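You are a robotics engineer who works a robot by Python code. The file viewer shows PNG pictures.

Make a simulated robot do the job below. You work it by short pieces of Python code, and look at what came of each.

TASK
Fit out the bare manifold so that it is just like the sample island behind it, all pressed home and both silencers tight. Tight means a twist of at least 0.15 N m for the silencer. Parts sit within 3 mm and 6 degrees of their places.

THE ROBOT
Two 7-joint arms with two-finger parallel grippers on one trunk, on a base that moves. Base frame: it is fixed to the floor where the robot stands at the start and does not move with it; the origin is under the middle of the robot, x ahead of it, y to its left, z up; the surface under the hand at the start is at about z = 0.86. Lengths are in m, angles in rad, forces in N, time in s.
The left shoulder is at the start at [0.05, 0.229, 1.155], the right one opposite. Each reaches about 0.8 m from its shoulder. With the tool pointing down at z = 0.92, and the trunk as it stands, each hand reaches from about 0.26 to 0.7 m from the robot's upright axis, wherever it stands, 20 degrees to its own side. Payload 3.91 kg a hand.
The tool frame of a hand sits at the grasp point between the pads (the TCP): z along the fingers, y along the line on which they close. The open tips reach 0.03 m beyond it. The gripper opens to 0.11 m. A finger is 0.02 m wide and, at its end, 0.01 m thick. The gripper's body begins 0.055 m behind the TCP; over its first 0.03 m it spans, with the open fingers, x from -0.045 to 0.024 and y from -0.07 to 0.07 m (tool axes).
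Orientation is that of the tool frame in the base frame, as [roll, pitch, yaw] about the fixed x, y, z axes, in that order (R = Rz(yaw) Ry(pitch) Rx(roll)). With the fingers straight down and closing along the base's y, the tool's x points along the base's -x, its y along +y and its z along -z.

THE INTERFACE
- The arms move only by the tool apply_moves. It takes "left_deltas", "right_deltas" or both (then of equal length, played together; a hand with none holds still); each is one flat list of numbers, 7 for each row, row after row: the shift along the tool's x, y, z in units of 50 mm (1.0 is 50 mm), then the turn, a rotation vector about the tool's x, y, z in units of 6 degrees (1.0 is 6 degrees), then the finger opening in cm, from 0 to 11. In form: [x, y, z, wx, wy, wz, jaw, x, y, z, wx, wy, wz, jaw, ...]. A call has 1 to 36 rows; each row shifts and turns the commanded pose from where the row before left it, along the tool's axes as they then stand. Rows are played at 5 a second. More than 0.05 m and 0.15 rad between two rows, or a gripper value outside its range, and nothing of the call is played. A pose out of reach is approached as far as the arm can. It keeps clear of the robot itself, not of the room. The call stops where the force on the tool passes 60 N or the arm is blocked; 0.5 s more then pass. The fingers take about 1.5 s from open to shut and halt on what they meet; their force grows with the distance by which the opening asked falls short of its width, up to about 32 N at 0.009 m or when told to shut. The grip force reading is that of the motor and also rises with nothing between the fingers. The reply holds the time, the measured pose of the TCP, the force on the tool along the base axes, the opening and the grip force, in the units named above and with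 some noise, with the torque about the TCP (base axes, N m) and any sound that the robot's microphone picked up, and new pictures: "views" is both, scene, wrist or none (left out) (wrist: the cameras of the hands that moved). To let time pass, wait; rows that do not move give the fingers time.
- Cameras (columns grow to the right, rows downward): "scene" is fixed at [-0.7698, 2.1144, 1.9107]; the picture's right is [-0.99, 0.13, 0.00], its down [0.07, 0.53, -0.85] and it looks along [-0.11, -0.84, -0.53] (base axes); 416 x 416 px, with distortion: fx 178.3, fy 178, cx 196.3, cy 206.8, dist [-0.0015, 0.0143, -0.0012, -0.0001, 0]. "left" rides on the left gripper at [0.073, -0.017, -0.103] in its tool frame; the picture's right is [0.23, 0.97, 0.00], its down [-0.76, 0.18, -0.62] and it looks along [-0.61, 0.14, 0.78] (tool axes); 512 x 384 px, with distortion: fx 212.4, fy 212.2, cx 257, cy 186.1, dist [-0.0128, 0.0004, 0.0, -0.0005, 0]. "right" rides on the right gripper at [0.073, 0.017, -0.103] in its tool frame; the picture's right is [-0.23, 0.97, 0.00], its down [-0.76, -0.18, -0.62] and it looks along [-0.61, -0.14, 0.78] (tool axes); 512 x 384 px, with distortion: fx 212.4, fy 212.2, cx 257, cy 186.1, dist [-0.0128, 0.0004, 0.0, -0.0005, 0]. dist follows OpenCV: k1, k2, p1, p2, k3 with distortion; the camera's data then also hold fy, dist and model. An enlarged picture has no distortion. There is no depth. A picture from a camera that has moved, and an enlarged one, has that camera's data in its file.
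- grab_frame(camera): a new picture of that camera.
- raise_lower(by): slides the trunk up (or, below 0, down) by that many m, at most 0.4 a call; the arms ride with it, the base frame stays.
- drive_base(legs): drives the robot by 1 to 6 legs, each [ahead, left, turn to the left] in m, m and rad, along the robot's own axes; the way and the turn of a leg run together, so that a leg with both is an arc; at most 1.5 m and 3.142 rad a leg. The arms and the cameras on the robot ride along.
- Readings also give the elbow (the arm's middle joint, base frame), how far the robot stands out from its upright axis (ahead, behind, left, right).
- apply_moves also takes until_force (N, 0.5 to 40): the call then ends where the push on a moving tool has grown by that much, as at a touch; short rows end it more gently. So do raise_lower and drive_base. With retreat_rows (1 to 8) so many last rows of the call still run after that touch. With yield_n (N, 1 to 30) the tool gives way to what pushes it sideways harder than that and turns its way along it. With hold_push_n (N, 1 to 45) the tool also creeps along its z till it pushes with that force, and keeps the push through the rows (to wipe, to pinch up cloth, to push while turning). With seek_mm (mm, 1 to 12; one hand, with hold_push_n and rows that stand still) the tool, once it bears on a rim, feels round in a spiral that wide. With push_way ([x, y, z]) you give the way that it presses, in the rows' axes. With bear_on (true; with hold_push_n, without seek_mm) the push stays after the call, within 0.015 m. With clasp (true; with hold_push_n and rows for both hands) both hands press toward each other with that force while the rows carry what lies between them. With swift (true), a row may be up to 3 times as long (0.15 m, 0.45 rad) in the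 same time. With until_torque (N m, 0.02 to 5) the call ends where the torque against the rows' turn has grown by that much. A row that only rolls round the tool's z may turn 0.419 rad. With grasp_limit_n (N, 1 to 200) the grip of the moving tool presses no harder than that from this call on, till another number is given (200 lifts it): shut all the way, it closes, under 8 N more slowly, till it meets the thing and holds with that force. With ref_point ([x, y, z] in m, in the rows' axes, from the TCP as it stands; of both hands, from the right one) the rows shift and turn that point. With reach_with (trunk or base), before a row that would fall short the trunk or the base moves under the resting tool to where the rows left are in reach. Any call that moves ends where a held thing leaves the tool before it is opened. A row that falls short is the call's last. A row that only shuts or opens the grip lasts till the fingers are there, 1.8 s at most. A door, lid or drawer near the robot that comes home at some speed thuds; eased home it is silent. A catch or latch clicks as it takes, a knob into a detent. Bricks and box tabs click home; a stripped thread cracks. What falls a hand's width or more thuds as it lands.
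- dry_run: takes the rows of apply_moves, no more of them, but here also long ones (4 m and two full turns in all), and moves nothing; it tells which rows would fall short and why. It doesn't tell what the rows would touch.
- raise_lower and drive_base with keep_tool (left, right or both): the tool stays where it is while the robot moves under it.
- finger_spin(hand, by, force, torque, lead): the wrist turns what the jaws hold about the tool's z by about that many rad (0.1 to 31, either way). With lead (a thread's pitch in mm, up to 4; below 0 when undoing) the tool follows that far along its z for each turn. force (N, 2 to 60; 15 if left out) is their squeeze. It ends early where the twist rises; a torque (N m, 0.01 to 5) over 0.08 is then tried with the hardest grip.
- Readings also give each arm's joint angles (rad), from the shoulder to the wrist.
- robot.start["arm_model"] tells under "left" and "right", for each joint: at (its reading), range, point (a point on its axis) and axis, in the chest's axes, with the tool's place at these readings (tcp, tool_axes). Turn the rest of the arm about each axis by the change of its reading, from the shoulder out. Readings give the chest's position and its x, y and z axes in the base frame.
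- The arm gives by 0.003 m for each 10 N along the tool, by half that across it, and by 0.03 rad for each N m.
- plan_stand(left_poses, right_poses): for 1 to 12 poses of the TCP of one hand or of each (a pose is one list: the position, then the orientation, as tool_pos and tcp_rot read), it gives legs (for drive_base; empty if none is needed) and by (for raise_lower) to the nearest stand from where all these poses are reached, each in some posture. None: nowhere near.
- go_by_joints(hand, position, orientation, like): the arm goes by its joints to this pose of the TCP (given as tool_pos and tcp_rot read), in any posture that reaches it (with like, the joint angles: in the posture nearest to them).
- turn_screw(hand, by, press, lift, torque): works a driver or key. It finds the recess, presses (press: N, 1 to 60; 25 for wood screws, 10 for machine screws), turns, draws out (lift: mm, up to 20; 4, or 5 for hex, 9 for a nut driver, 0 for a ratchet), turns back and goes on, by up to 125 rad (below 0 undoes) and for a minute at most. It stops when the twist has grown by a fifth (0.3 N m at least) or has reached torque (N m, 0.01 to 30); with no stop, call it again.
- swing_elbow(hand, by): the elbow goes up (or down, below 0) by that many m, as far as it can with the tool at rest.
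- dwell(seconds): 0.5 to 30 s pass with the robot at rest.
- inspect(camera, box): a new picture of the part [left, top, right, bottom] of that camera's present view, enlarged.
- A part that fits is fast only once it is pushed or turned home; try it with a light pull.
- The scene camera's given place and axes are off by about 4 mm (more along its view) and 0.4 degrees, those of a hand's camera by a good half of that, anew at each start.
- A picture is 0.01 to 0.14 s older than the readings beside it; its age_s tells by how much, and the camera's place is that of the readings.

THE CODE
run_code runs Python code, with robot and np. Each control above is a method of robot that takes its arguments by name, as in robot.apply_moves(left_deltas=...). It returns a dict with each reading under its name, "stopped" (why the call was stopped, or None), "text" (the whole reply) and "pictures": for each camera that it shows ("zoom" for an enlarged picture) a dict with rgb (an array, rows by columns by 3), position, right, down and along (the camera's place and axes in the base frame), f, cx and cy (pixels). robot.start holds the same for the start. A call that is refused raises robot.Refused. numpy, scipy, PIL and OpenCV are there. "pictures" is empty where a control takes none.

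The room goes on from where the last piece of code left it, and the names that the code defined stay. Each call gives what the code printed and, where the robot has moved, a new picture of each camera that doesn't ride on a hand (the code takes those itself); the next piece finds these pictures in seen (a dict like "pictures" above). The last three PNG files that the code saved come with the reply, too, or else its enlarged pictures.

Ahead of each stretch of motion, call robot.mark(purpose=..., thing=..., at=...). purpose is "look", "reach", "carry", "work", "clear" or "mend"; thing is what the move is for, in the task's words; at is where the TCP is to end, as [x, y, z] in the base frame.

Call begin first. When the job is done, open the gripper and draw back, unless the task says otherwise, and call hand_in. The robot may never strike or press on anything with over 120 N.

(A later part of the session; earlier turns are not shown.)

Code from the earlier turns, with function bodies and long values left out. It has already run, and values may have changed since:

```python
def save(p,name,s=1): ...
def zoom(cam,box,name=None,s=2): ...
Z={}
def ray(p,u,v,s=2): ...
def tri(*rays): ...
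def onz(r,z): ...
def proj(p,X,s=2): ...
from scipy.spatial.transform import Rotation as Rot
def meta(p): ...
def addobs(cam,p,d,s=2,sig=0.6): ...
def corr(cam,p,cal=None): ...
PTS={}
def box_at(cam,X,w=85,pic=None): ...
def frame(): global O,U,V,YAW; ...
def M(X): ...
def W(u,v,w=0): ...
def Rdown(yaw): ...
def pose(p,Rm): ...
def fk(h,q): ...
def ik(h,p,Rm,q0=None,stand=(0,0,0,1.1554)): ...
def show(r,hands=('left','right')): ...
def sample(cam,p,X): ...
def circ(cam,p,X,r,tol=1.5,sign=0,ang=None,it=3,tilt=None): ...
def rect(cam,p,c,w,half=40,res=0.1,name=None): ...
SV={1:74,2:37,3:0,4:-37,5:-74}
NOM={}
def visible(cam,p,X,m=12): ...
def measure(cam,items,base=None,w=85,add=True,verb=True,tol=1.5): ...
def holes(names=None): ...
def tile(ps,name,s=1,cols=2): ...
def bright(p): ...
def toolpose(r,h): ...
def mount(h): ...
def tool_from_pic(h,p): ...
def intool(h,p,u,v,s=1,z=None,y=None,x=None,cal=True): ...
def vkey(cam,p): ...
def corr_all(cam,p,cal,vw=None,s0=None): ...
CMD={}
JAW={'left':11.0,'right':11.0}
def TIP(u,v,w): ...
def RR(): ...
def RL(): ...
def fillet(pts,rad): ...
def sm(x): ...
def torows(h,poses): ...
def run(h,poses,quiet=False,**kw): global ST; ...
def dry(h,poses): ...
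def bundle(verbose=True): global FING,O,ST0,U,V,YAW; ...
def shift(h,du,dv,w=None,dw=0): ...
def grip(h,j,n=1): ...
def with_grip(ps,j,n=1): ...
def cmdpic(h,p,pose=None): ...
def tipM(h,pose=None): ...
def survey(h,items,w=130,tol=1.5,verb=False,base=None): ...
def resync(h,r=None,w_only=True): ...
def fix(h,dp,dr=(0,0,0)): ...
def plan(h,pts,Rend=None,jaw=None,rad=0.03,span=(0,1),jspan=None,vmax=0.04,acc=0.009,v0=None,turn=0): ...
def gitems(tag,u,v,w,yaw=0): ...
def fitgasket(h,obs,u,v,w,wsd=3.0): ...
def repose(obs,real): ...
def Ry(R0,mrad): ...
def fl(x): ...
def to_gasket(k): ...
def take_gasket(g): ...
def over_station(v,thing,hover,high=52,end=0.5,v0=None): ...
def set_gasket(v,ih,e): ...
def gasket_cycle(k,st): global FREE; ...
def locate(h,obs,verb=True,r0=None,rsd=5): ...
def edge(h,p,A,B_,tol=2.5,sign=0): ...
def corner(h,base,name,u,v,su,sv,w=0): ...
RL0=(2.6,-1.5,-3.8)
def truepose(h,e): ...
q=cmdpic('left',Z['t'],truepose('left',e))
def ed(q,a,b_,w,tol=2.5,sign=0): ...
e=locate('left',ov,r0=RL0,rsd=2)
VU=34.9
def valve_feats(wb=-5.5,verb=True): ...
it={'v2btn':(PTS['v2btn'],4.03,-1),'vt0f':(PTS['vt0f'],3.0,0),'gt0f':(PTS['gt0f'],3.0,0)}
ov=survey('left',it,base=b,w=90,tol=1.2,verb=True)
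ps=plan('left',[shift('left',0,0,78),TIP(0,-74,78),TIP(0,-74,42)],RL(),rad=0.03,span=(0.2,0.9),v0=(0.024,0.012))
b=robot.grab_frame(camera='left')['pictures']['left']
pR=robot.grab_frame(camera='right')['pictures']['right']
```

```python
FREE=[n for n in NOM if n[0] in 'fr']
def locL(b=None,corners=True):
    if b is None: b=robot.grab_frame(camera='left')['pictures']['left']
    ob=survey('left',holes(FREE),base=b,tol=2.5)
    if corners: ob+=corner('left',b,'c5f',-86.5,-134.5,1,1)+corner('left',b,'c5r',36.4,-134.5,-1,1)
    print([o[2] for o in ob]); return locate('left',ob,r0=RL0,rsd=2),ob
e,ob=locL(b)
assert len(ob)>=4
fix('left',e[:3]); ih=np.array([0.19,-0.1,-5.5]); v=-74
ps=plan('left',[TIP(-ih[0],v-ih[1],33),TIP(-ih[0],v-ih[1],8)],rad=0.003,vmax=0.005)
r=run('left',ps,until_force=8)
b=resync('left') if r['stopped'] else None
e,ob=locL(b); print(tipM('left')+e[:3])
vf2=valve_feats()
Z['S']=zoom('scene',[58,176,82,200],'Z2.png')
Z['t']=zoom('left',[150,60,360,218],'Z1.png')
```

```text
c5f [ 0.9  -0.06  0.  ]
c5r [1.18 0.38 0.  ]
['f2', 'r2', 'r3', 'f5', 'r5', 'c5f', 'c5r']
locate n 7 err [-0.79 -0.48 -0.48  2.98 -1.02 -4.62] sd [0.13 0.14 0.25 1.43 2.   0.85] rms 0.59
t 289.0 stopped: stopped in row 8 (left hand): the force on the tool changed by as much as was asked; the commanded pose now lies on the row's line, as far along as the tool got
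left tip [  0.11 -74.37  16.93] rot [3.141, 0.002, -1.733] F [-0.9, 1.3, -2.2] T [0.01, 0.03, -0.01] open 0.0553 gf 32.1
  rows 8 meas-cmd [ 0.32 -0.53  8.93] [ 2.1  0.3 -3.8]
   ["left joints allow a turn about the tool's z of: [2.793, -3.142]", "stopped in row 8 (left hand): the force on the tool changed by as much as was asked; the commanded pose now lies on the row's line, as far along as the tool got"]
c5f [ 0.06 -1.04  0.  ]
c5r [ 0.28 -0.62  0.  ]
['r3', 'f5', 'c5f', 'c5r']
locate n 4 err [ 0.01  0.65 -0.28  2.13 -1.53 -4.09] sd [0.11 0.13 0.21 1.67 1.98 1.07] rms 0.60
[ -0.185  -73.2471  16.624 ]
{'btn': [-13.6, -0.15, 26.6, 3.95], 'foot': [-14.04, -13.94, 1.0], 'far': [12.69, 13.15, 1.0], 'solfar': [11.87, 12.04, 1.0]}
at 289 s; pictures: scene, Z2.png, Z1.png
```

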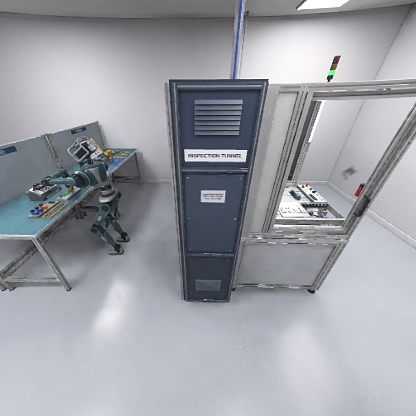

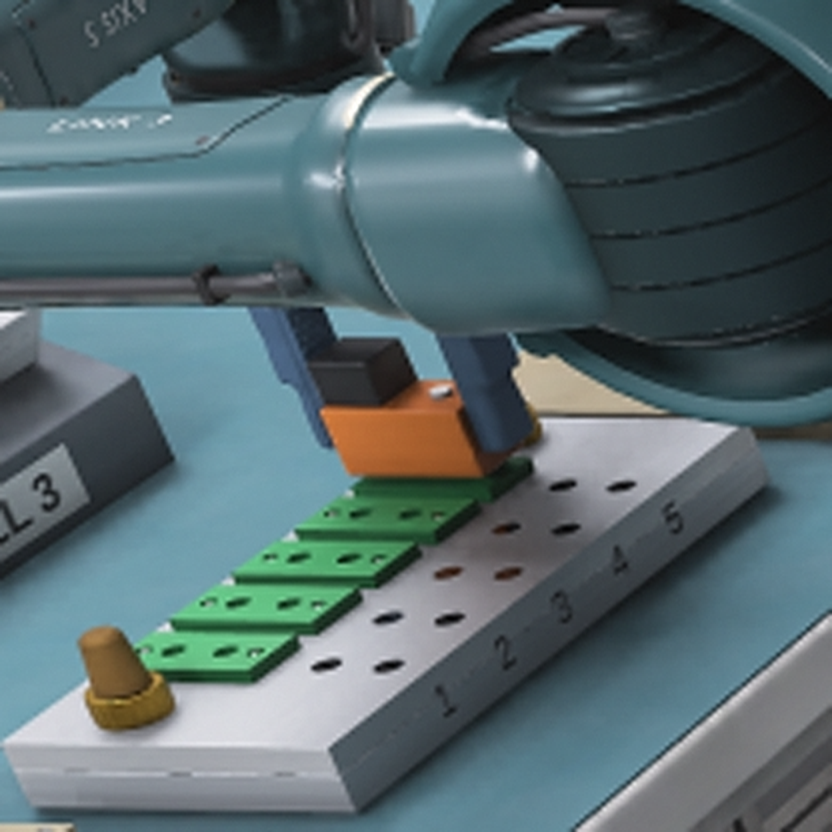

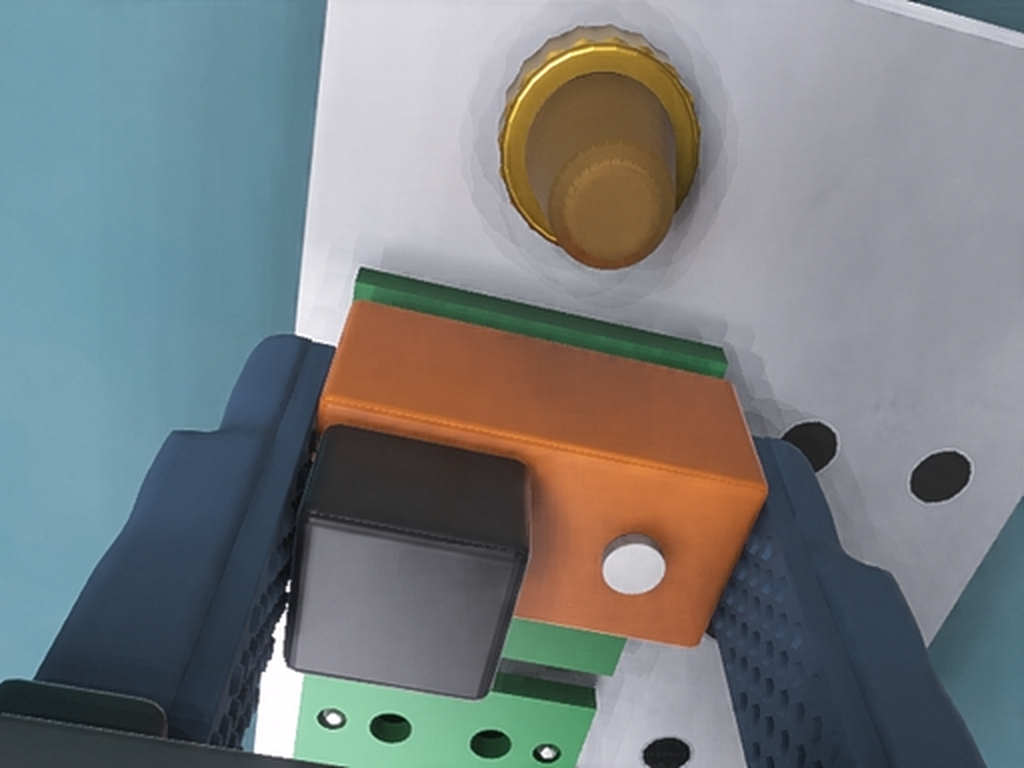

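```python
fix('left',e[:3])
robot.mark(purpose='work',thing='orange 3/2 valve',at=fl(TIP(0,-74,10.5)))
ps=plan('left',[TIP(-0.19,-73.7,15),TIP(-0.19,-73.7,-2)],rad=0.001,vmax=0.003)
r=run('left',ps,until_force=32)
b=resync('left') if r['stopped'] else None
if not r['stopped']: print('no stop')
e,ob=locL(b); print(tipM('left')+e[:3])
vf2=valve_feats()
Z['S']=zoom('scene',[58,176,82,200],'Z2.png')
Z['t']=zoom('left',[150,60,360,218],'Z1.png')
```

```text
t 290.8 stopped: None
left tip [  0.19 -75.12  11.13] rot [-3.136, -0.002, -1.734] F [-1.7, 0.9, 24.2] T [0.08, 0.18, 0.04] open 0.0554 gf 31.8
  rows 7 meas-cmd [ 0.21 -1.36 13.13] [-2.9 -5.2 -4.8]
   ["left joints allow a turn about the tool's z of: [2.793, -3.142]", 'heard: snap']
no stop
c5f bad
c5r [-1.66 -0.78  0.  ]
['c5r']
locate n 1 err [ 1.86  0.9   0.25  2.58 -1.51 -3.69] sd [0.32 0.2  2.01 2.   2.   2.  ] rms 0.37
[  1.6723 -72.7977  -1.7517]
{'btn': [-13.78, 0.18, 26.6, 4.0], 'foot': [-15.95, -15.95, 0.98], 'far': [13.39, 13.79, 0.88], 'solfar': [13.74, 13.75, 0.82]}
at 291 s; pictures: scene, Z2.png, Z1.png
```

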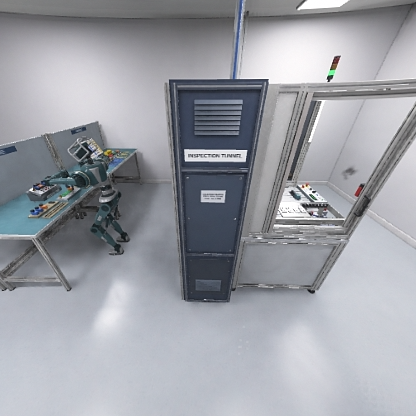

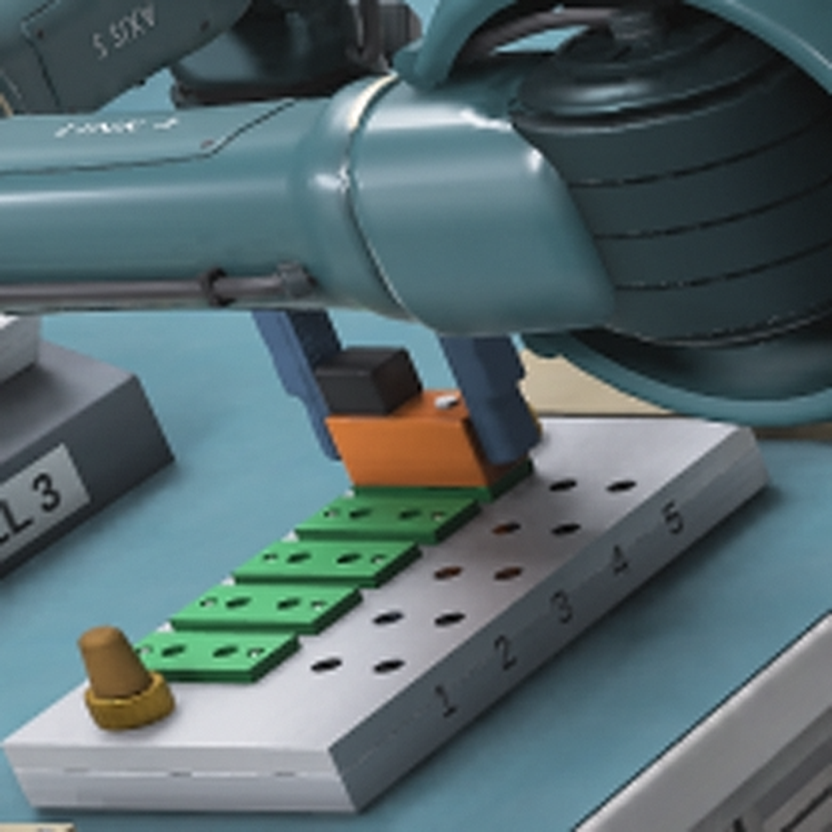

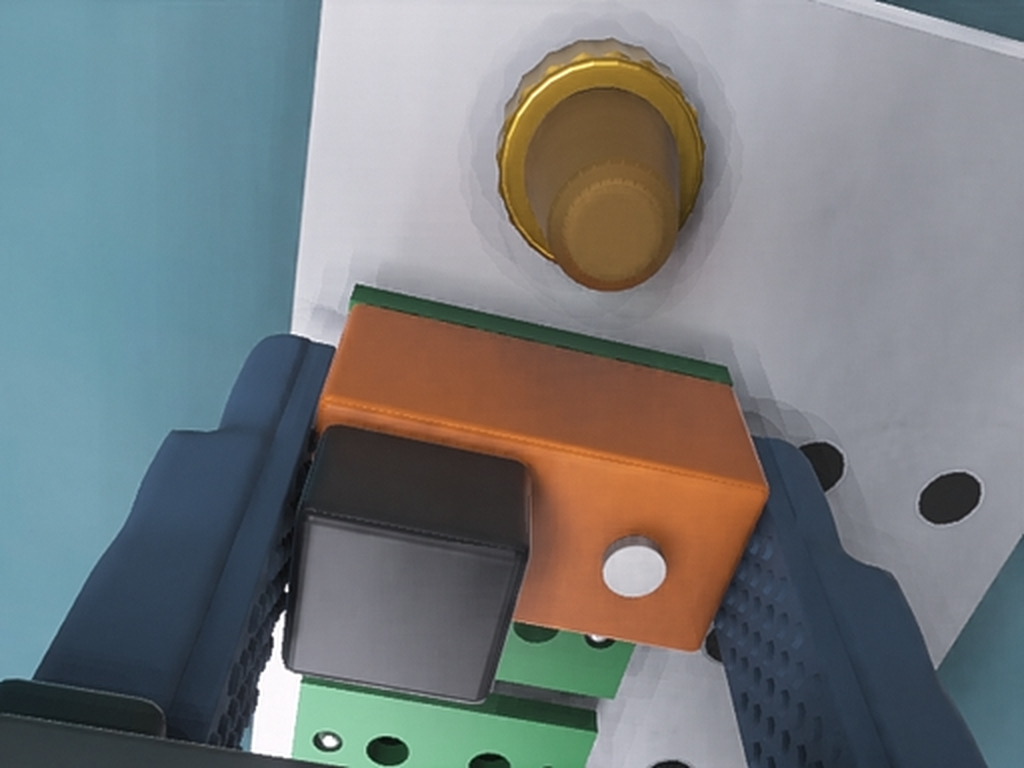

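```python
VP={1:269.7,2:324.5,3:379.4,4:434.4}
def ease(h,w):
    ps=plan(h,[shift(h,0,0,w)],vmax=0.008)
    return run(h,ps)
r=ease('left',10.5)
e,ob=locL(); c=tipM('left')+e[:3]; print('tip',c); vf2=valve_feats()
fix('left',[0,0,0])
def to_valve(k,thing,w_hover=26,high=66):
    v=VP[k]
    robot.mark(purpose='reach',thing=thing,at=fl(TIP(VU,v,-4)))
    op=grip('left',6.8); JAW['left']=6.8
    ps=plan('left',[shift('left',0,0,high),TIP(VU,v,high),TIP(VU,v,w_hover)],RL(),rad=0.022,span=(0.2,0.9))
    r=run('left',op+ps)
    return robot.grab_frame(camera='left')['pictures']['left']
b=to_valve(3,'blue 5/2 valve'); save(b,'L.png',2)
it={'v%dbtn'%k:(PTS['v%dbtn'%k],4.0,-1) for k in (2,3,4)}
ov=survey('left',it,base=b,w=90,tol=2.5,verb=True); e=locate('left',ov,r0=RL0,rsd=2)
Z['S']=zoom('scene',[58,176,82,200],'Z2.png')
```

```text
t 291.5 stopped: None
left tip [  0.26 -75.27  11.13] rot [-3.138, -0.001, -1.733] F [-0.3, 0.7, -3.2] T [-0.05, -0.12, 0.0] open 0.0553 gf 32.1
  rows 3 meas-cmd [ 0.34 -1.54  0.63] [-1.6 -3.4 -3.8]
   ["left joints allow a turn about the tool's z of: [2.793, -3.142]"]
c5f [ 0.61 -0.11  0.  ]
c5r [0.02 0.24 0.  ]
['r3', 'f5', 'c5f', 'c5r']
locate n 4 err [ 0.12 -0.28  0.57  1.91 -1.51 -3.69] sd [0.1  0.13 0.21 1.72 1.98 1.05] rms 0.67
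tip [ -0.0733 -73.9844  11.074 ]
{'btn': [-13.81, 0.21, 26.6, 4.0], 'foot': [-15.94, -15.89, 1.0], 'far': [13.45, 13.84, 0.88], 'solfar': [13.75, 13.75, 0.85]}
t 297.0 stopped: None
left tip [ 37.09 379.34  28.23] rot [-3.138, -0.001, -1.733] F [-0.7, 1.0, 1.0] T [0.01, 0.02, -0.01] open 0.068 gf 0.1
  rows 22 meas-cmd [ 2.09 -0.03  2.23] [-1.6 -3.4 -3.8]
   ["left joints allow a turn about the tool's z of: [1.745, -4.014]"]
v2btn [-1.08 -0.49] r3.93 rms0.04 in0.96 
v3btn [-1.12 -1.45] r3.93 rms0.02 in1.00 
v4btn [-1.16 -2.53] r3.92 rms0.02 in1.00 
locate n 3 err [ 1.68  0.19  2.36  2.98 -1.48 -1.89] sd [0.06 0.07 0.19 1.88 2.   1.08] rms 0.52
at 297 s; pictures: scene, L.png, Z2.png
```

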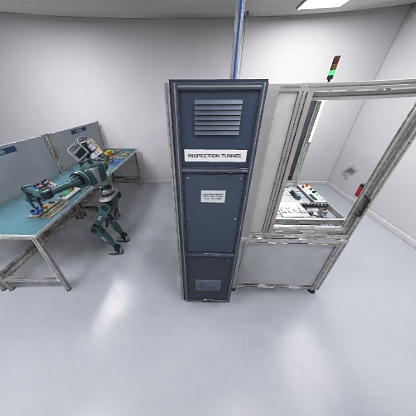

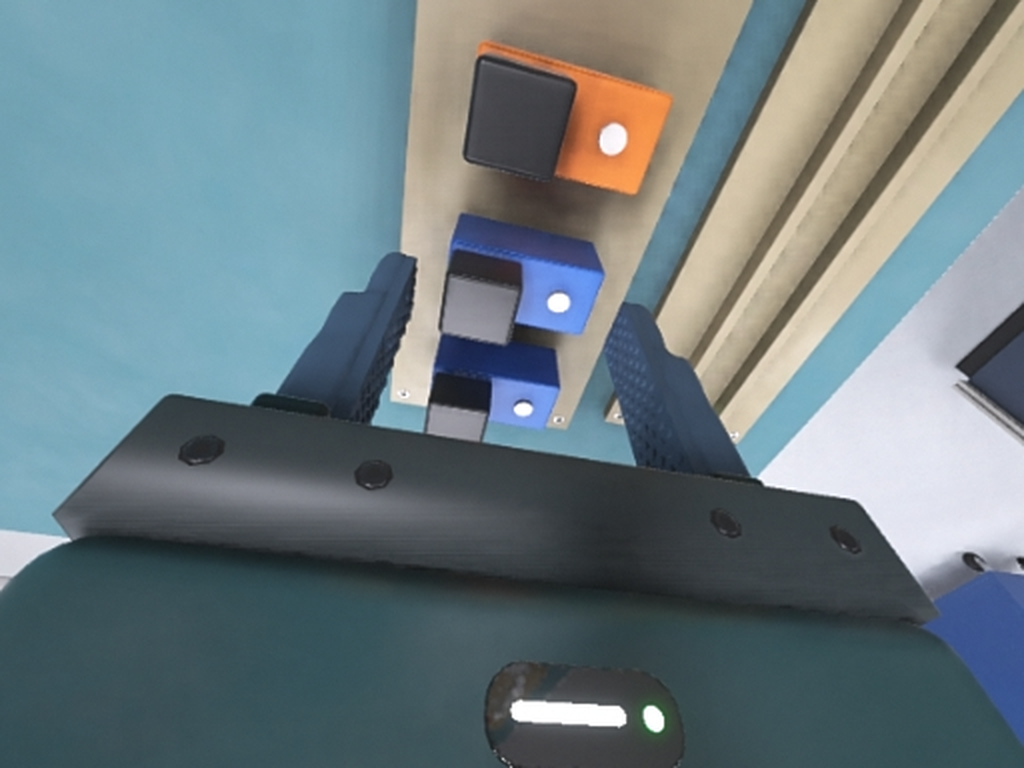

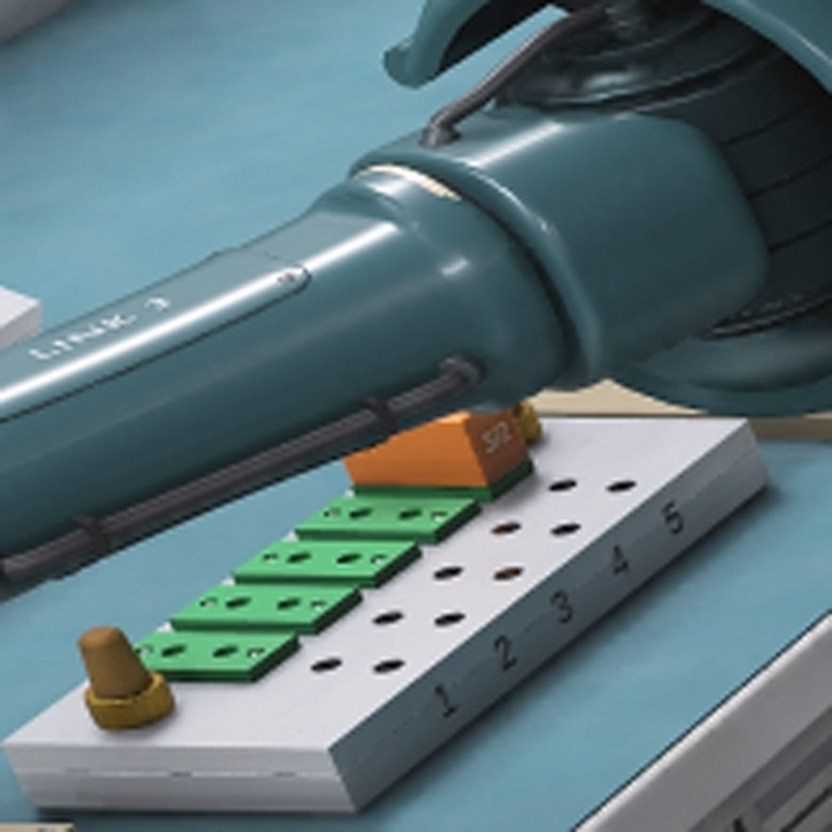

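```python
def take_valve(k,e):
    fix('left',e[:3]); v=VP[k]
    ps=plan('left',[TIP(VU,v,12),TIP(VU,v,-4)],vmax=0.015,rad=0.01)
    r=run('left',with_grip(ps,0.0))
    assert abs(r['left_opening']-0.0555)<0.002
    return valve_feats()
def carry_valve(st,thing,hover=35,high=78):
    v=SV[st]
    robot.mark(purpose='carry',thing=thing,at=fl(TIP(0,v,11)))
    ps=plan('left',[shift('left',0,0,high),TIP(0,v,high),TIP(0,v,hover)],RL(),rad=0.03,span=(0.2,0.9),v0=(0.024,0.012))
    r=run('left',ps)
    b=robot.grab_frame(camera='left')['pictures']['left']
    return b
vf=take_valve(3,e)
b=carry_valve(4,'blue 5/2 valve',hover=36); save(b,'L.png',2)
vf2=valve_feats()
e,ob=locL(b)
```

```text
t 299.2 stopped: None
left tip [ 34.33 378.5   -4.57] rot [-3.14, -0.001, -1.733] F [0.6, -0.6, -0.3] T [0.01, 0.02, -0.03] open 0.0551 gf 31.8
  rows 5 meas-cmd [-0.62 -0.87 -0.57] [-1.2 -1.4 -3.8]
   ["left joints allow a turn about the tool's z of: [1.92, -4.014]"]
{'btn': [-13.93, 0.77, 26.6, 4.01], 'foot': [-12.85, -12.86, 1.0], 'far': [14.27, 14.33, 0.82], 'solfar': [13.29, 13.31, 1.0]}
t 303.9 stopped: None
left tip [ -0.31 -37.49  34.43] rot [-3.138, -0.001, -1.733] F [0.5, -0.5, -1.0] T [-0.05, -0.03, 0.02] open 0.0551 gf 31.8
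  rows 22 meas-cmd [-0.41 -0.46 -1.57] [-1.6 -3.4 -3.8]
   ["left joints allow a turn about the tool's z of: [2.793, -3.142]"]
{'btn': [-13.93, 0.77, 26.6, 4.02], 'foot': [-12.92, -12.87, 0.95], 'far': [14.08, 14.35, 0.98], 'solfar': [12.93, 13.06, 1.0]}
c5f [ 0.87 -1.34  0.  ]
['r2', 'f4', 'r4', 'f5', 'r5', 'c5f']
locate n 6 err [-0.84  0.62 -0.56  2.43 -1.3  -4.02] sd [0.12 0.1  0.22 1.48 1.94 1.13] rms 0.48
at 304 s; pictures: scene, L.png
```

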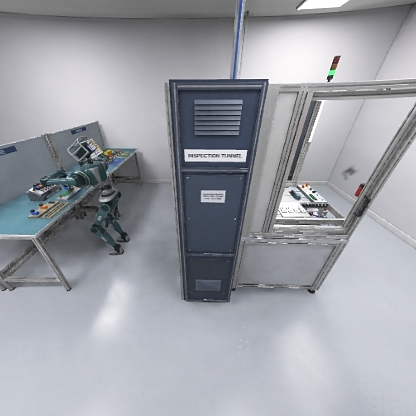

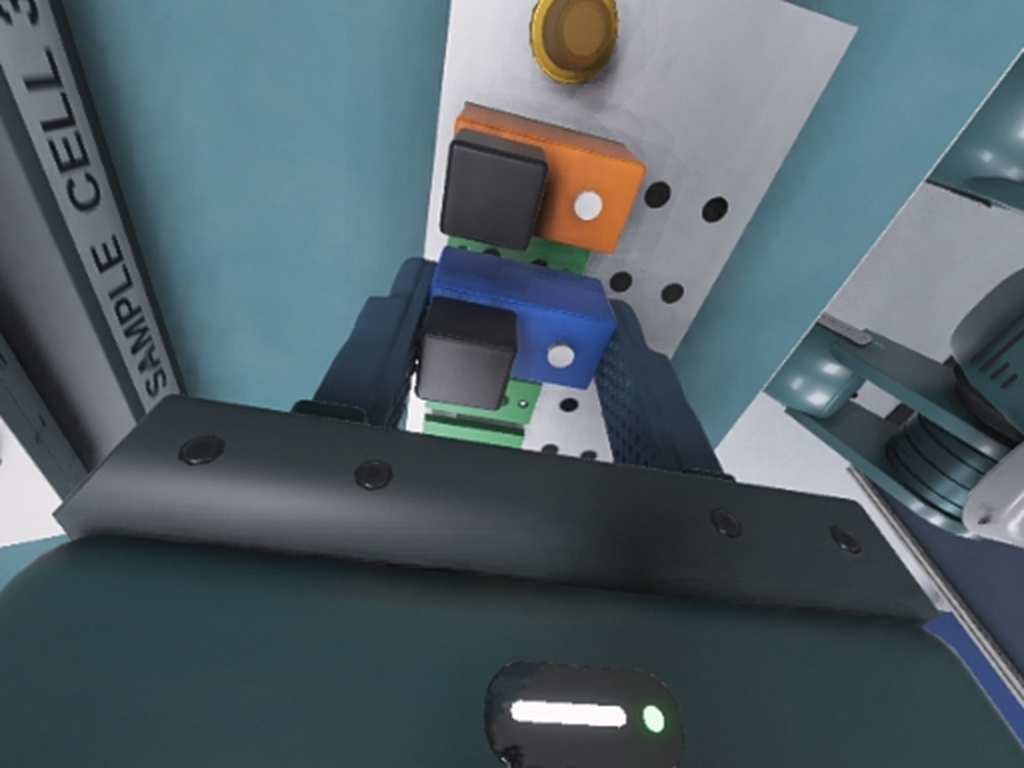

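```python
def seat(st,thing,ihv,e,home=11.1,ihu=0.19,over=13.5):
    v=SV[st]; fix('left',e[:3]); w0=tipM('left')[2]
    ps=plan('left',[TIP(-ihu,v-ihv,min(w0-2,home+21)),TIP(-ihu,v-ihv,home+8)],rad=0.002,vmax=0.005)
    r=run('left',ps,until_force=10)
    if r['stopped']:
        resync('left'); print('stopped early',tipM('left')); return False
    robot.mark(purpose='work',thing=thing,at=fl(TIP(0,v,home)))
    ps=plan('left',[shift('left',0,0,home-over)],vmax=0.004)
    r=run('left',ps,until_force=34); snap='snap' in r['text']
    if r['stopped']: resync('left')
    else: r=ease('left',home)
    return snap
ok=seat(4,'blue 5/2 valve',0.25,e)
print('snap',ok)
e,ob=locL(corners=False); c=tipM('left')+e[:3]; print('tip',c); vf2=valve_feats()
Z['S']=zoom('scene',[58,176,82,200],'Z2.png')
```

```text
t 305.0 stopped: None
left tip [  0.06 -39.15  21.13] rot [-3.138, -0.001, -1.733] F [-0.3, 1.6, 0.9] T [0.02, 0.01, 0.03] open 0.0551 gf 31.9
  rows 4 meas-cmd [ 0.14 -1.87  2.03] [-1.6 -3.4 -3.8]
   ["left joints allow a turn about the tool's z of: [2.793, -3.142]"]
t 306.5 stopped: None
left tip [  0.65 -39.27  10.03] rot [-3.136, -0.001, -1.731] F [-0.6, 5.1, 24.1] T [0.14, 0.13, 0.02] open 0.0557 gf 31.9
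  rows 6 meas-cmd [ 0.67 -1.99 12.43] [-1.9 -5.4 -1.8]
   ["left joints allow a turn about the tool's z of: [2.793, -3.142]", 'heard: snap']
t 307.4 stopped: None
left tip [  0.6  -39.37   9.93] rot [-3.138, -0.001, -1.731] F [3.0, 1.5, -5.0] T [-0.01, -0.15, 0.03] open 0.055 gf 32.0
  rows 3 meas-cmd [ 0.68 -2.09 -1.17] [-1.6 -3.4 -1.8]
   ["left joints allow a turn about the tool's z of: [2.793, -3.142]"]
snap True
['r2', 'f4', 'f5', 'r5']
locate n 4 err [ 0.04 -0.87 -1.63  2.41 -1.42 -2.3 ] sd [0.13 0.09 0.25 1.72 1.92 1.28] rms 0.37
tip [ -0.1456 -38.1165   9.4708]
{'btn': [-14.4, 2.16, 26.6, 4.09], 'foot': [-12.82, -11.9, 0.25], 'far': [15.73, 15.67, 0.75], 'solfar': [14.3, 14.28, 1.0]}
at 307 s; pictures: scene, Z2.png
```

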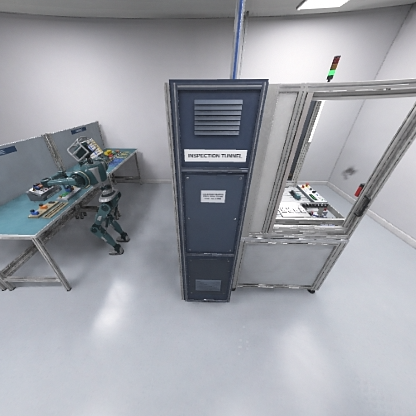

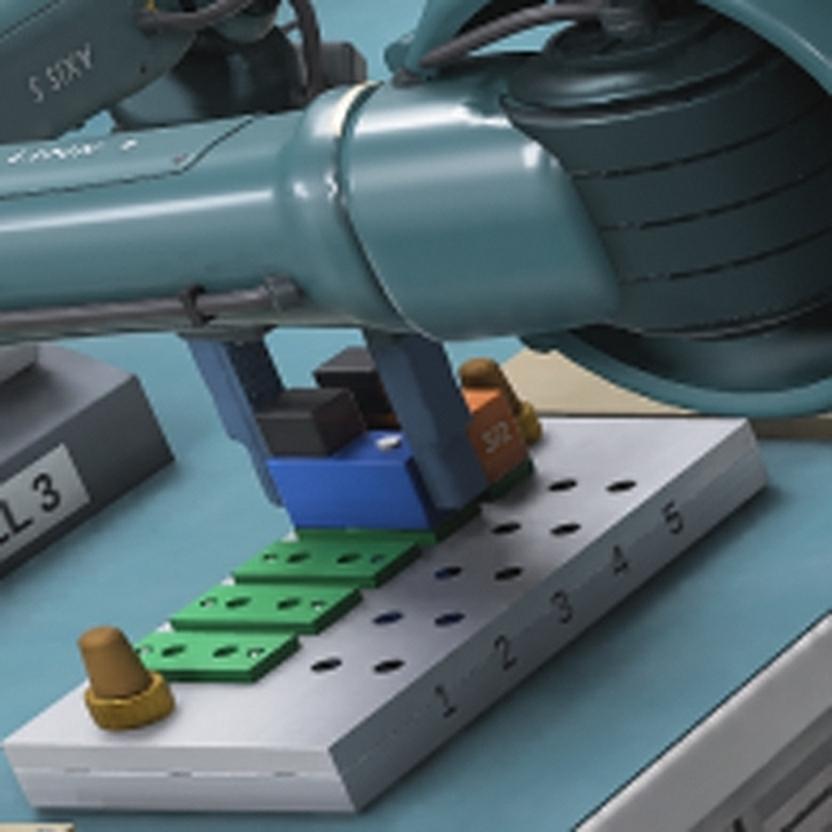

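```python
VP[0]=214.8
b=to_valve(0,'blanking plate',w_hover=16,high=66); save(b,'L.png',2)
it={'v2btn':(PTS['v2btn'],4.0,-1),'vt0f':(PTS['vt0f'],3.0,0),'vt0r':(PTS['vt0r'],3.0,0),'gt0f':(PTS['gt0f'],3.0,0)}
ov=survey('left',it,base=b,w=90,tol=2.0,verb=True)
Z['t']=zoom('left',[150,60,360,218],'Z1.png')
```

```text
t 312.0 stopped: None
left tip [ 35.14 212.23  15.53] rot [-3.138, -0.001, -1.733] F [0.5, 0.5, -0.9] T [-0.01, 0.0, 0.01] open 0.0681 gf 0.0
  rows 18 meas-cmd [ 0.13 -2.54 -0.47] [-1.6 -3.4 -3.8]
   ["left joints allow a turn about the tool's z of: [2.269, -3.665]"]
vt0f [0.13 0.46] r2.35 rms0.11 in0.67 BAD
vt0r [0.46 0.86] r2.29 rms0.08 in0.61 BAD
gt0f [0.67 0.44] r2.54 rms0.11 in0.68 BAD
at 312 s; pictures: scene, L.png, Z1.png
```

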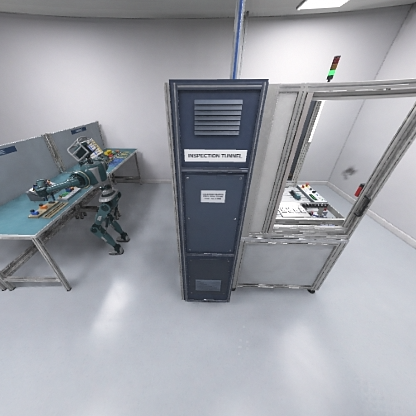

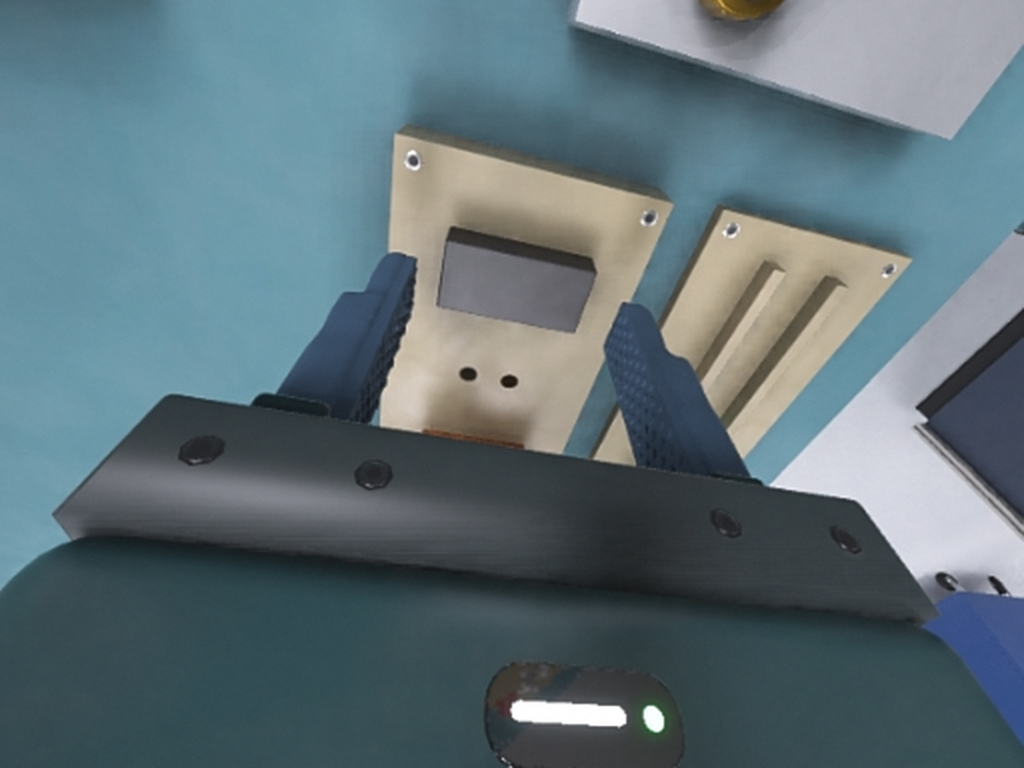

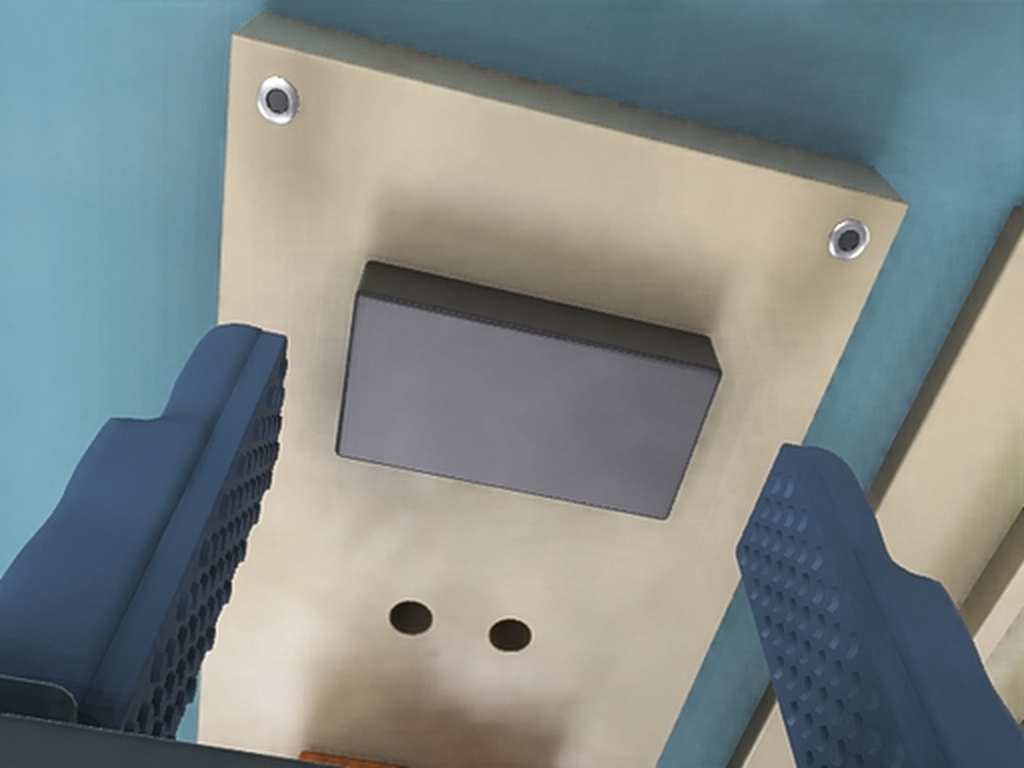

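```python
q=cmdpic('left',Z['t'])
def man(q,name,px,X,sig=1.2): return ('left',meta(q),name,(px[0]+.5)/2-.5,(px[1]+.5)/2-.5,sig,X)
th={'h1a':(W(VU-10,269.7,-10),4.1,1),'h1b':(W(VU+10,269.7,-10),4.1,1)}
oh=survey('left',th,base=b,w=90,tol=2.0,verb=True)
om=[man(q,'vt0r',(278,100),PTS['vt0r']),man(q,'vt0f',(849,239),PTS['vt0f'])]
oc=corner('left',b,'c1f',-86.5,134.5,1,-1)
e=locate('left',oh+om+oc,r0=RL0,rsd=2)
q=cmdpic('left',Z['t'],truepose('left',e))
print('foot',ed(q,(12,201),(58,201),-10.2))
for w in (2,4):
    print(w,'far',ed(q,(12,228.4),(58,228.4),w),'front',ed(q,(7,205),(7,225),w),'rear',ed(q,(63,205),(63,225),w),'near',ed(q,(12,201.6),(58,201.6),w,tol=1.5,sign=1))
```

```text
h1a [0.05 1.86] r4.30 rms0.09 in0.92 
h1b [0.09 1.87] r4.27 rms0.07 in0.99 
c1f [0.02 1.34 0.  ]
locate n 5 err [-0.2  -1.36 -0.44 -1.47 -0.06 -1.06] sd [0.11 0.17 0.19 2.7  2.53 1.15] rms 1.08
foot (array([ 12.  , 201.22, -10.2 ]), array([ 58.  , 201.33, -10.2 ]), np.float64(1.0))
2 far (array([ 12. , 229.5,   2. ]), array([ 58. , 229.6,   2. ]), np.float64(1.0)) front (array([  6.8, 205. ,   2. ]), array([  6.72, 225.  ,   2.  ]), np.float64(1.0)) rear (array([ 63.11, 205.  ,   2.  ]), array([ 62.99, 225.  ,   2.  ]), np.float64(1.0)) near (array([ 12.  , 201.93,   2.  ]), array([ 58.  , 202.51,   2.  ]), np.float64(0.975))
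4 far (array([ 12.  , 228.27,   4.  ]), array([ 58.  , 228.42,   4.  ]), np.float64(1.0)) front (array([  7.41, 205.  ,   4.  ]), array([  7.33, 225.  ,   4.  ]), np.float64(1.0)) rear (array([ 62.93, 205.  ,   4.  ]), array([ 62.85, 225.  ,   4.  ]), np.float64(1.0)) near (array([ 12.  , 201.21,   4.  ]), array([ 58.  , 201.69,   4.  ]), np.float64(0.925))
at 312 s; pictures: 427_zoom.png, 428_zoom.png
```

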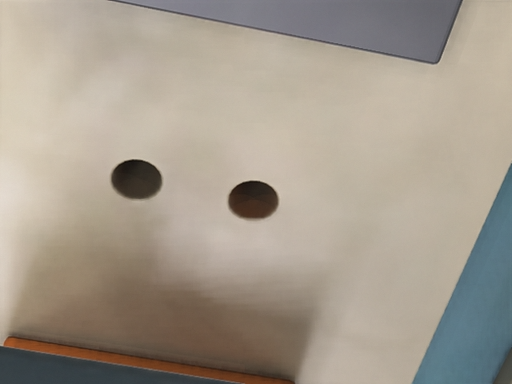

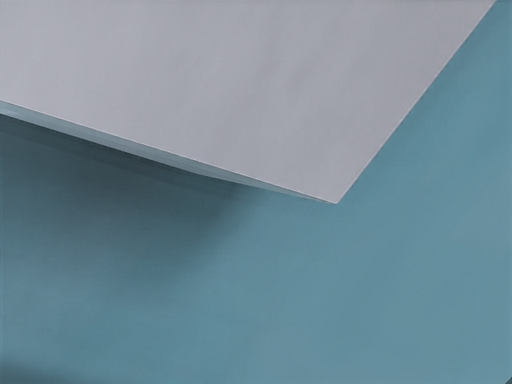

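```python
fix('left',e[:3])
ps=plan('left',[TIP(VU,214.8,6),TIP(VU,214.8,-7)],vmax=0.012,rad=0.008)
r=run('left',with_grip(ps,0.0))
def blank_feats(wb=-3.2):
    c=tipM('left'); q=cmdpic('left',zoom('left',[185,105,325,210])); out={}
    for n,a,b_,w in (('foot',(-20,-13.5),(20,-13.5),wb),('far',(-20,13.5),(20,13.5),wb+14)):
        g=edge('left',q,W(c[0]+a[0],c[1]+a[1],c[2]+w),W(c[0]+b_[0],c[1]+b_[1],c[2]+w),2.0)
        out[n]=np.r_[(M(g[0])-c)[1],(M(g[1])-c)[1],g[2]]
    print({k:np.round(v,2).tolist() for k,v in out.items()}); return out
bf=blank_feats()
b=robot.grab_frame(camera='left')['pictures']['left']
oh=survey('left',th,base=b,w=90,tol=2.0,verb=True)
b=carry_valve(3,'blanking plate',hover=33,high=68); save(b,'L.png',2)
bf2=blank_feats()
e,ob=locL(b,corners=False)
Z['S']=zoom('scene',[54,178,78,202],'Z2.png')
```

```text
t 314.1 stopped: None
left tip [ 36.01 213.67  -6.77] rot [3.141, 0.001, -1.731] F [-0.5, -0.2, 0.4] T [0.0, 0.0, -0.01] open 0.0551 gf 32.0
  rows 5 meas-cmd [ 1.12 -1.16  0.23] [ 1.1  0.4 -1.8]
   ["left joints allow a turn about the tool's z of: [2.269, -3.665]"]
{'foot': [-14.19, -14.07, 1.0], 'far': [12.76, 12.93, 1.0]}
h1a [ 0.34 -0.74] r4.30 rms0.09 in0.93 
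h1b [ 0.29 -0.64] r4.29 rms0.08 in1.00 
t 317.8 stopped: None
left tip [ 0.3  -1.4  32.73] rot [3.141, 0.003, -1.731] F [0.3, 0.0, -1.2] T [-0.05, 0.01, -0.02] open 0.0551 gf 31.8
  rows 16 meas-cmd [ 0.32 -1.49 -0.27] [ 3.1  0.1 -1.8]
   ["left joints allow a turn about the tool's z of: [2.793, -3.142]"]
{'foot': [-14.17, -14.06, 0.88], 'far': [12.66, 12.94, 0.8]}
['r1', 'f3', 'r3', 'f4', 'r4', 'f5', 'r5']
locate n 7 err [-0.13 -0.5   1.06  2.04 -0.91 -1.48] sd [0.1  0.1  0.18 1.55 2.   0.97] rms 0.37
at 318 s; pictures: scene, L.png, Z2.png
```

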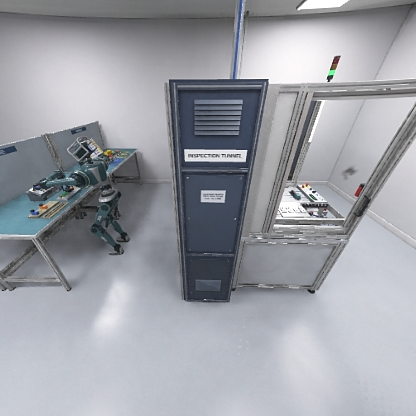

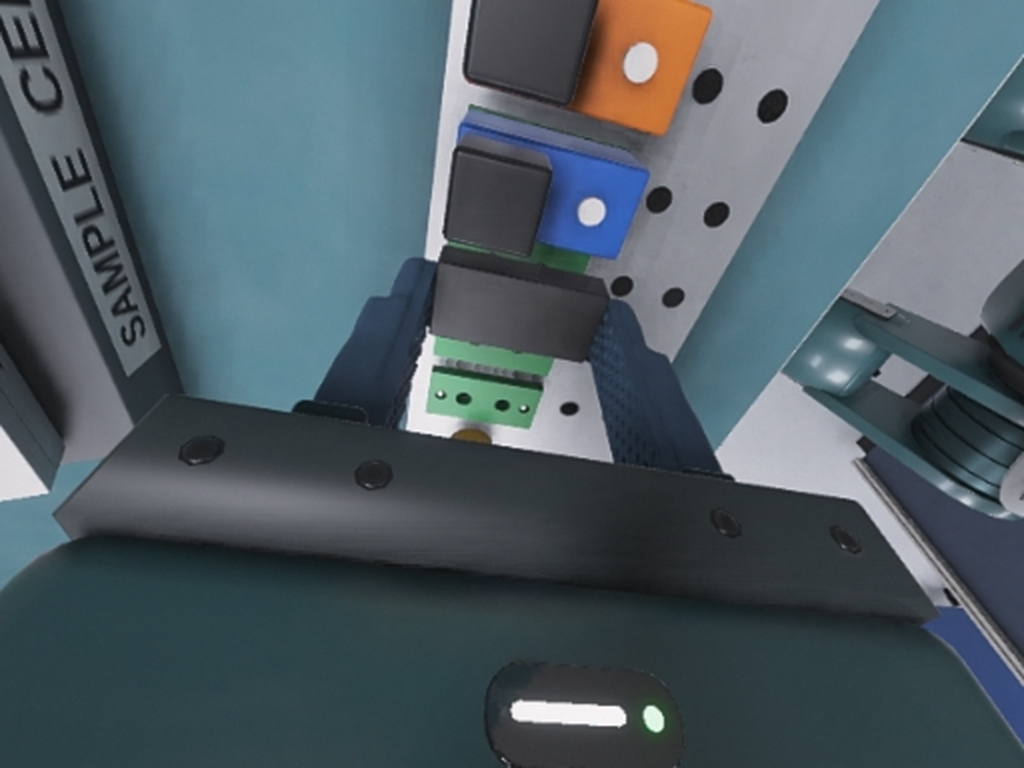

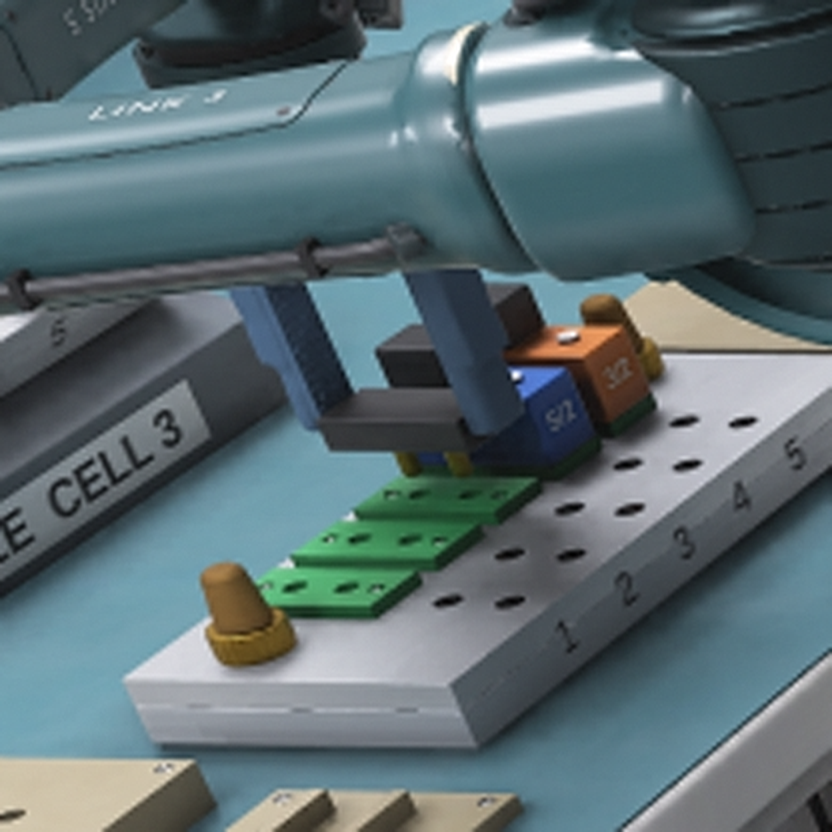

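```python
ok=seat(3,'blanking plate',-0.55,e,home=8.3)
print('snap',ok)
e,ob=locL(corners=False); c=tipM('left')+e[:3]; print('tip',c); bf2=blank_feats()
Z['S']=zoom('scene',[54,178,78,202],'Z2.png')
```

```text
t 318.9 stopped: None
left tip [ 0.54 -0.08 16.33] rot [-3.14, -0.001, -1.731] F [0.4, -0.9, -0.2] T [-0.03, 0.05, -0.01] open 0.0551 gf 32.1
  rows 4 meas-cmd [ 0.68 -0.59  0.03] [-1.2 -1.4 -1.8]
   ["left joints allow a turn about the tool's z of: [2.793, -3.142]"]
t 320.5 stopped: None
left tip [ 0.42 -1.19  6.63] rot [-3.139, -0.007, -1.733] F [-2.3, 1.9, 24.6] T [0.06, 0.09, 0.02] open 0.0553 gf 31.8
  rows 6 meas-cmd [ 0.53 -1.53 11.83] [-7.3 -1.4 -3.7]
   ["left joints allow a turn about the tool's z of: [2.793, -3.142]", 'heard: snap']
t 321.2 stopped: None
left tip [ 0.33 -1.31  6.73] rot [-3.139, -0.007, -1.733] F [-0.7, -2.9, -2.7] T [-0.18, -0.14, 0.04] open 0.0553 gf 32.4
  rows 3 meas-cmd [ 0.45 -1.65 -1.57] [-7.3 -1.4 -3.7]
   ["left joints allow a turn about the tool's z of: [2.793, -3.142]"]
snap True
['r1', 'f3', 'f4', 'f5', 'r5']
locate n 5 err [ 0.17 -0.35 -1.75 -1.13 -0.77 -1.75] sd [0.09 0.1  0.21 2.51 2.11 1.39] rms 0.71
tip [-0.0212  0.1954  6.5538]
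{'foot': [-13.92, -12.8, 0.2], 'far': [14.83, 15.02, 1.0]}
at 321 s; pictures: scene, Z2.png
```

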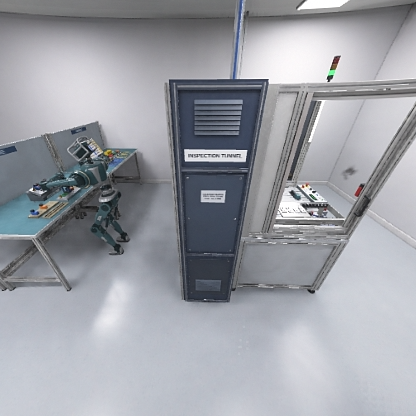

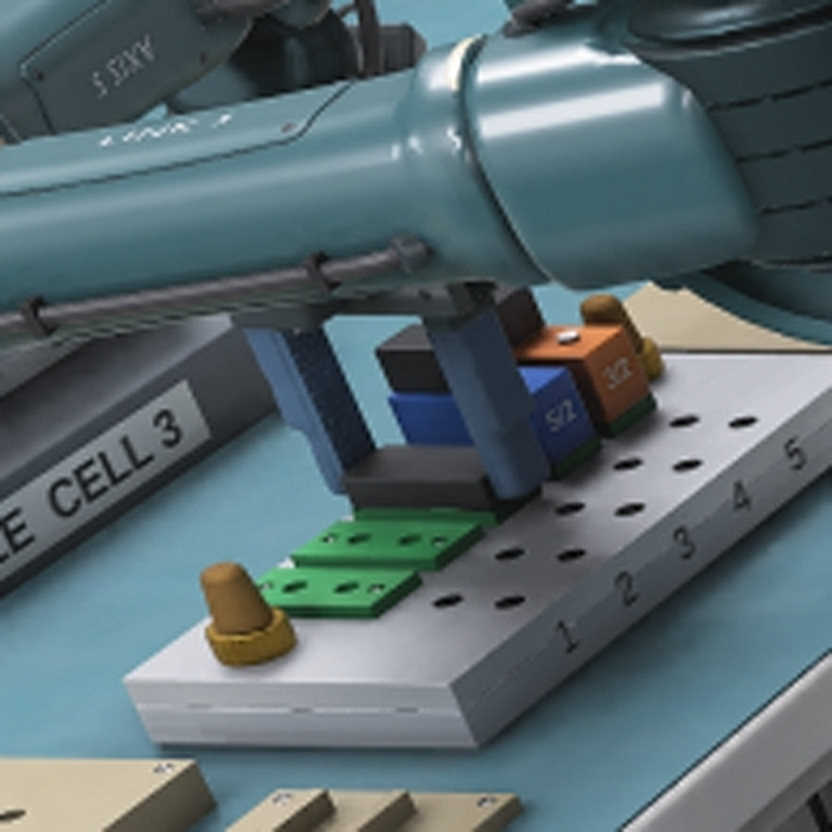

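```python
def hole_items(ks): 
    d={}
    for k in ks:
        for n,du in (('a',-10),('b',10)): d['h%d%s'%(k,n)]=(W(VU+du,VP[k],-10),4.28,1)
    return d
b=to_valve(2,'orange 3/2 valve'); save(b,'L.png',2)
it={'v%dbtn'%k:(PTS['v%dbtn'%k],4.0,-1) for k in (2,4)}; it.update(hole_items([1,3]))
ov=survey('left',it,base=b,w=90,tol=2.5,verb=True); e=locate('left',ov,r0=RL0,rsd=2)
assert len(ov)>=3 and np.abs(e[:3]).max()<4
vf=take_valve(2,e)
b=carry_valve(2,'orange 3/2 valve',hover=36,high=72)
vf2=valve_feats()
e,ob=locL(b,corners=False)
Z['t']=zoom('left',[150,20,400,208],'Z1.png')
```

```text
t 325.6 stopped: None
left tip [ 37.09 325.57  26.13] rot [3.135, 0.001, -1.732] F [-0.2, 0.4, 0.1] T [-0.01, 0.01, 0.01] open 0.0681 gf 0.0
  rows 19 meas-cmd [2.38 1.04 0.13] [ 2.   6.3 -2.8]
   ["left joints allow a turn about the tool's z of: [1.92, -3.84]"]
v2btn [-0.91 -1.1 ] r4.01 rms0.01 in1.00 
h1a [-0.54 -1.31] r4.18 rms0.07 in1.00 
h1b [-0.51 -1.2 ] r4.19 rms0.05 in1.00 
h3a [-0.66 -1.08] r4.25 rms0.06 in0.96 
h3b [-0.66 -0.96] r4.27 rms0.08 in0.93 
locate n 5 err [ 0.64  1.25 -0.47  1.8   1.45 -2.06] sd [0.15 0.07 0.15 1.46 4.09 0.97] rms 0.84
t 327.7 stopped: None
left tip [ 35.77 323.03  -4.17] rot [3.135, 0.001, -1.732] F [0.2, -0.4, 0.0] T [-0.04, 0.01, 0.02] open 0.0549 gf 31.9
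  rows 5 meas-cmd [ 1.07 -1.5  -0.17] [ 2.   6.3 -2.8]
   ["left joints allow a turn about the tool's z of: [1.92, -3.84]"]
{'btn': [-13.85, 1.1, 26.6, 3.99], 'foot': [-12.39, -12.24, 1.0], 'far': [14.28, 14.41, 1.0], 'solfar': [13.28, 13.54, 0.78]}
t 331.7 stopped: None
left tip [ 1.3  34.88 35.73] rot [3.135, 0.001, -1.732] F [-0.1, 0.5, -0.7] T [0.03, 0.01, 0.0] open 0.0549 gf 31.8
  rows 18 meas-cmd [ 1.5  -2.15 -0.27] [ 2.   6.3 -2.8]
   ["left joints allow a turn about the tool's z of: [2.793, -3.142]"]
{'btn': [-13.85, 1.11, 26.6, 3.99], 'foot': [-12.47, -12.28, 1.0], 'far': [14.33, 14.53, 1.0], 'solfar': [13.29, 13.64, 0.88]}
['f2', 'r2', 'f3', 'r3', 'f4', 'r4']
locate n 6 err [ 0.79 -1.44  0.17  2.68 -0.89 -0.53] sd [0.11 0.13 0.22 1.81 2.04 1.34] rms 0.53
at 332 s; pictures: scene, L.png, Z1.png
```

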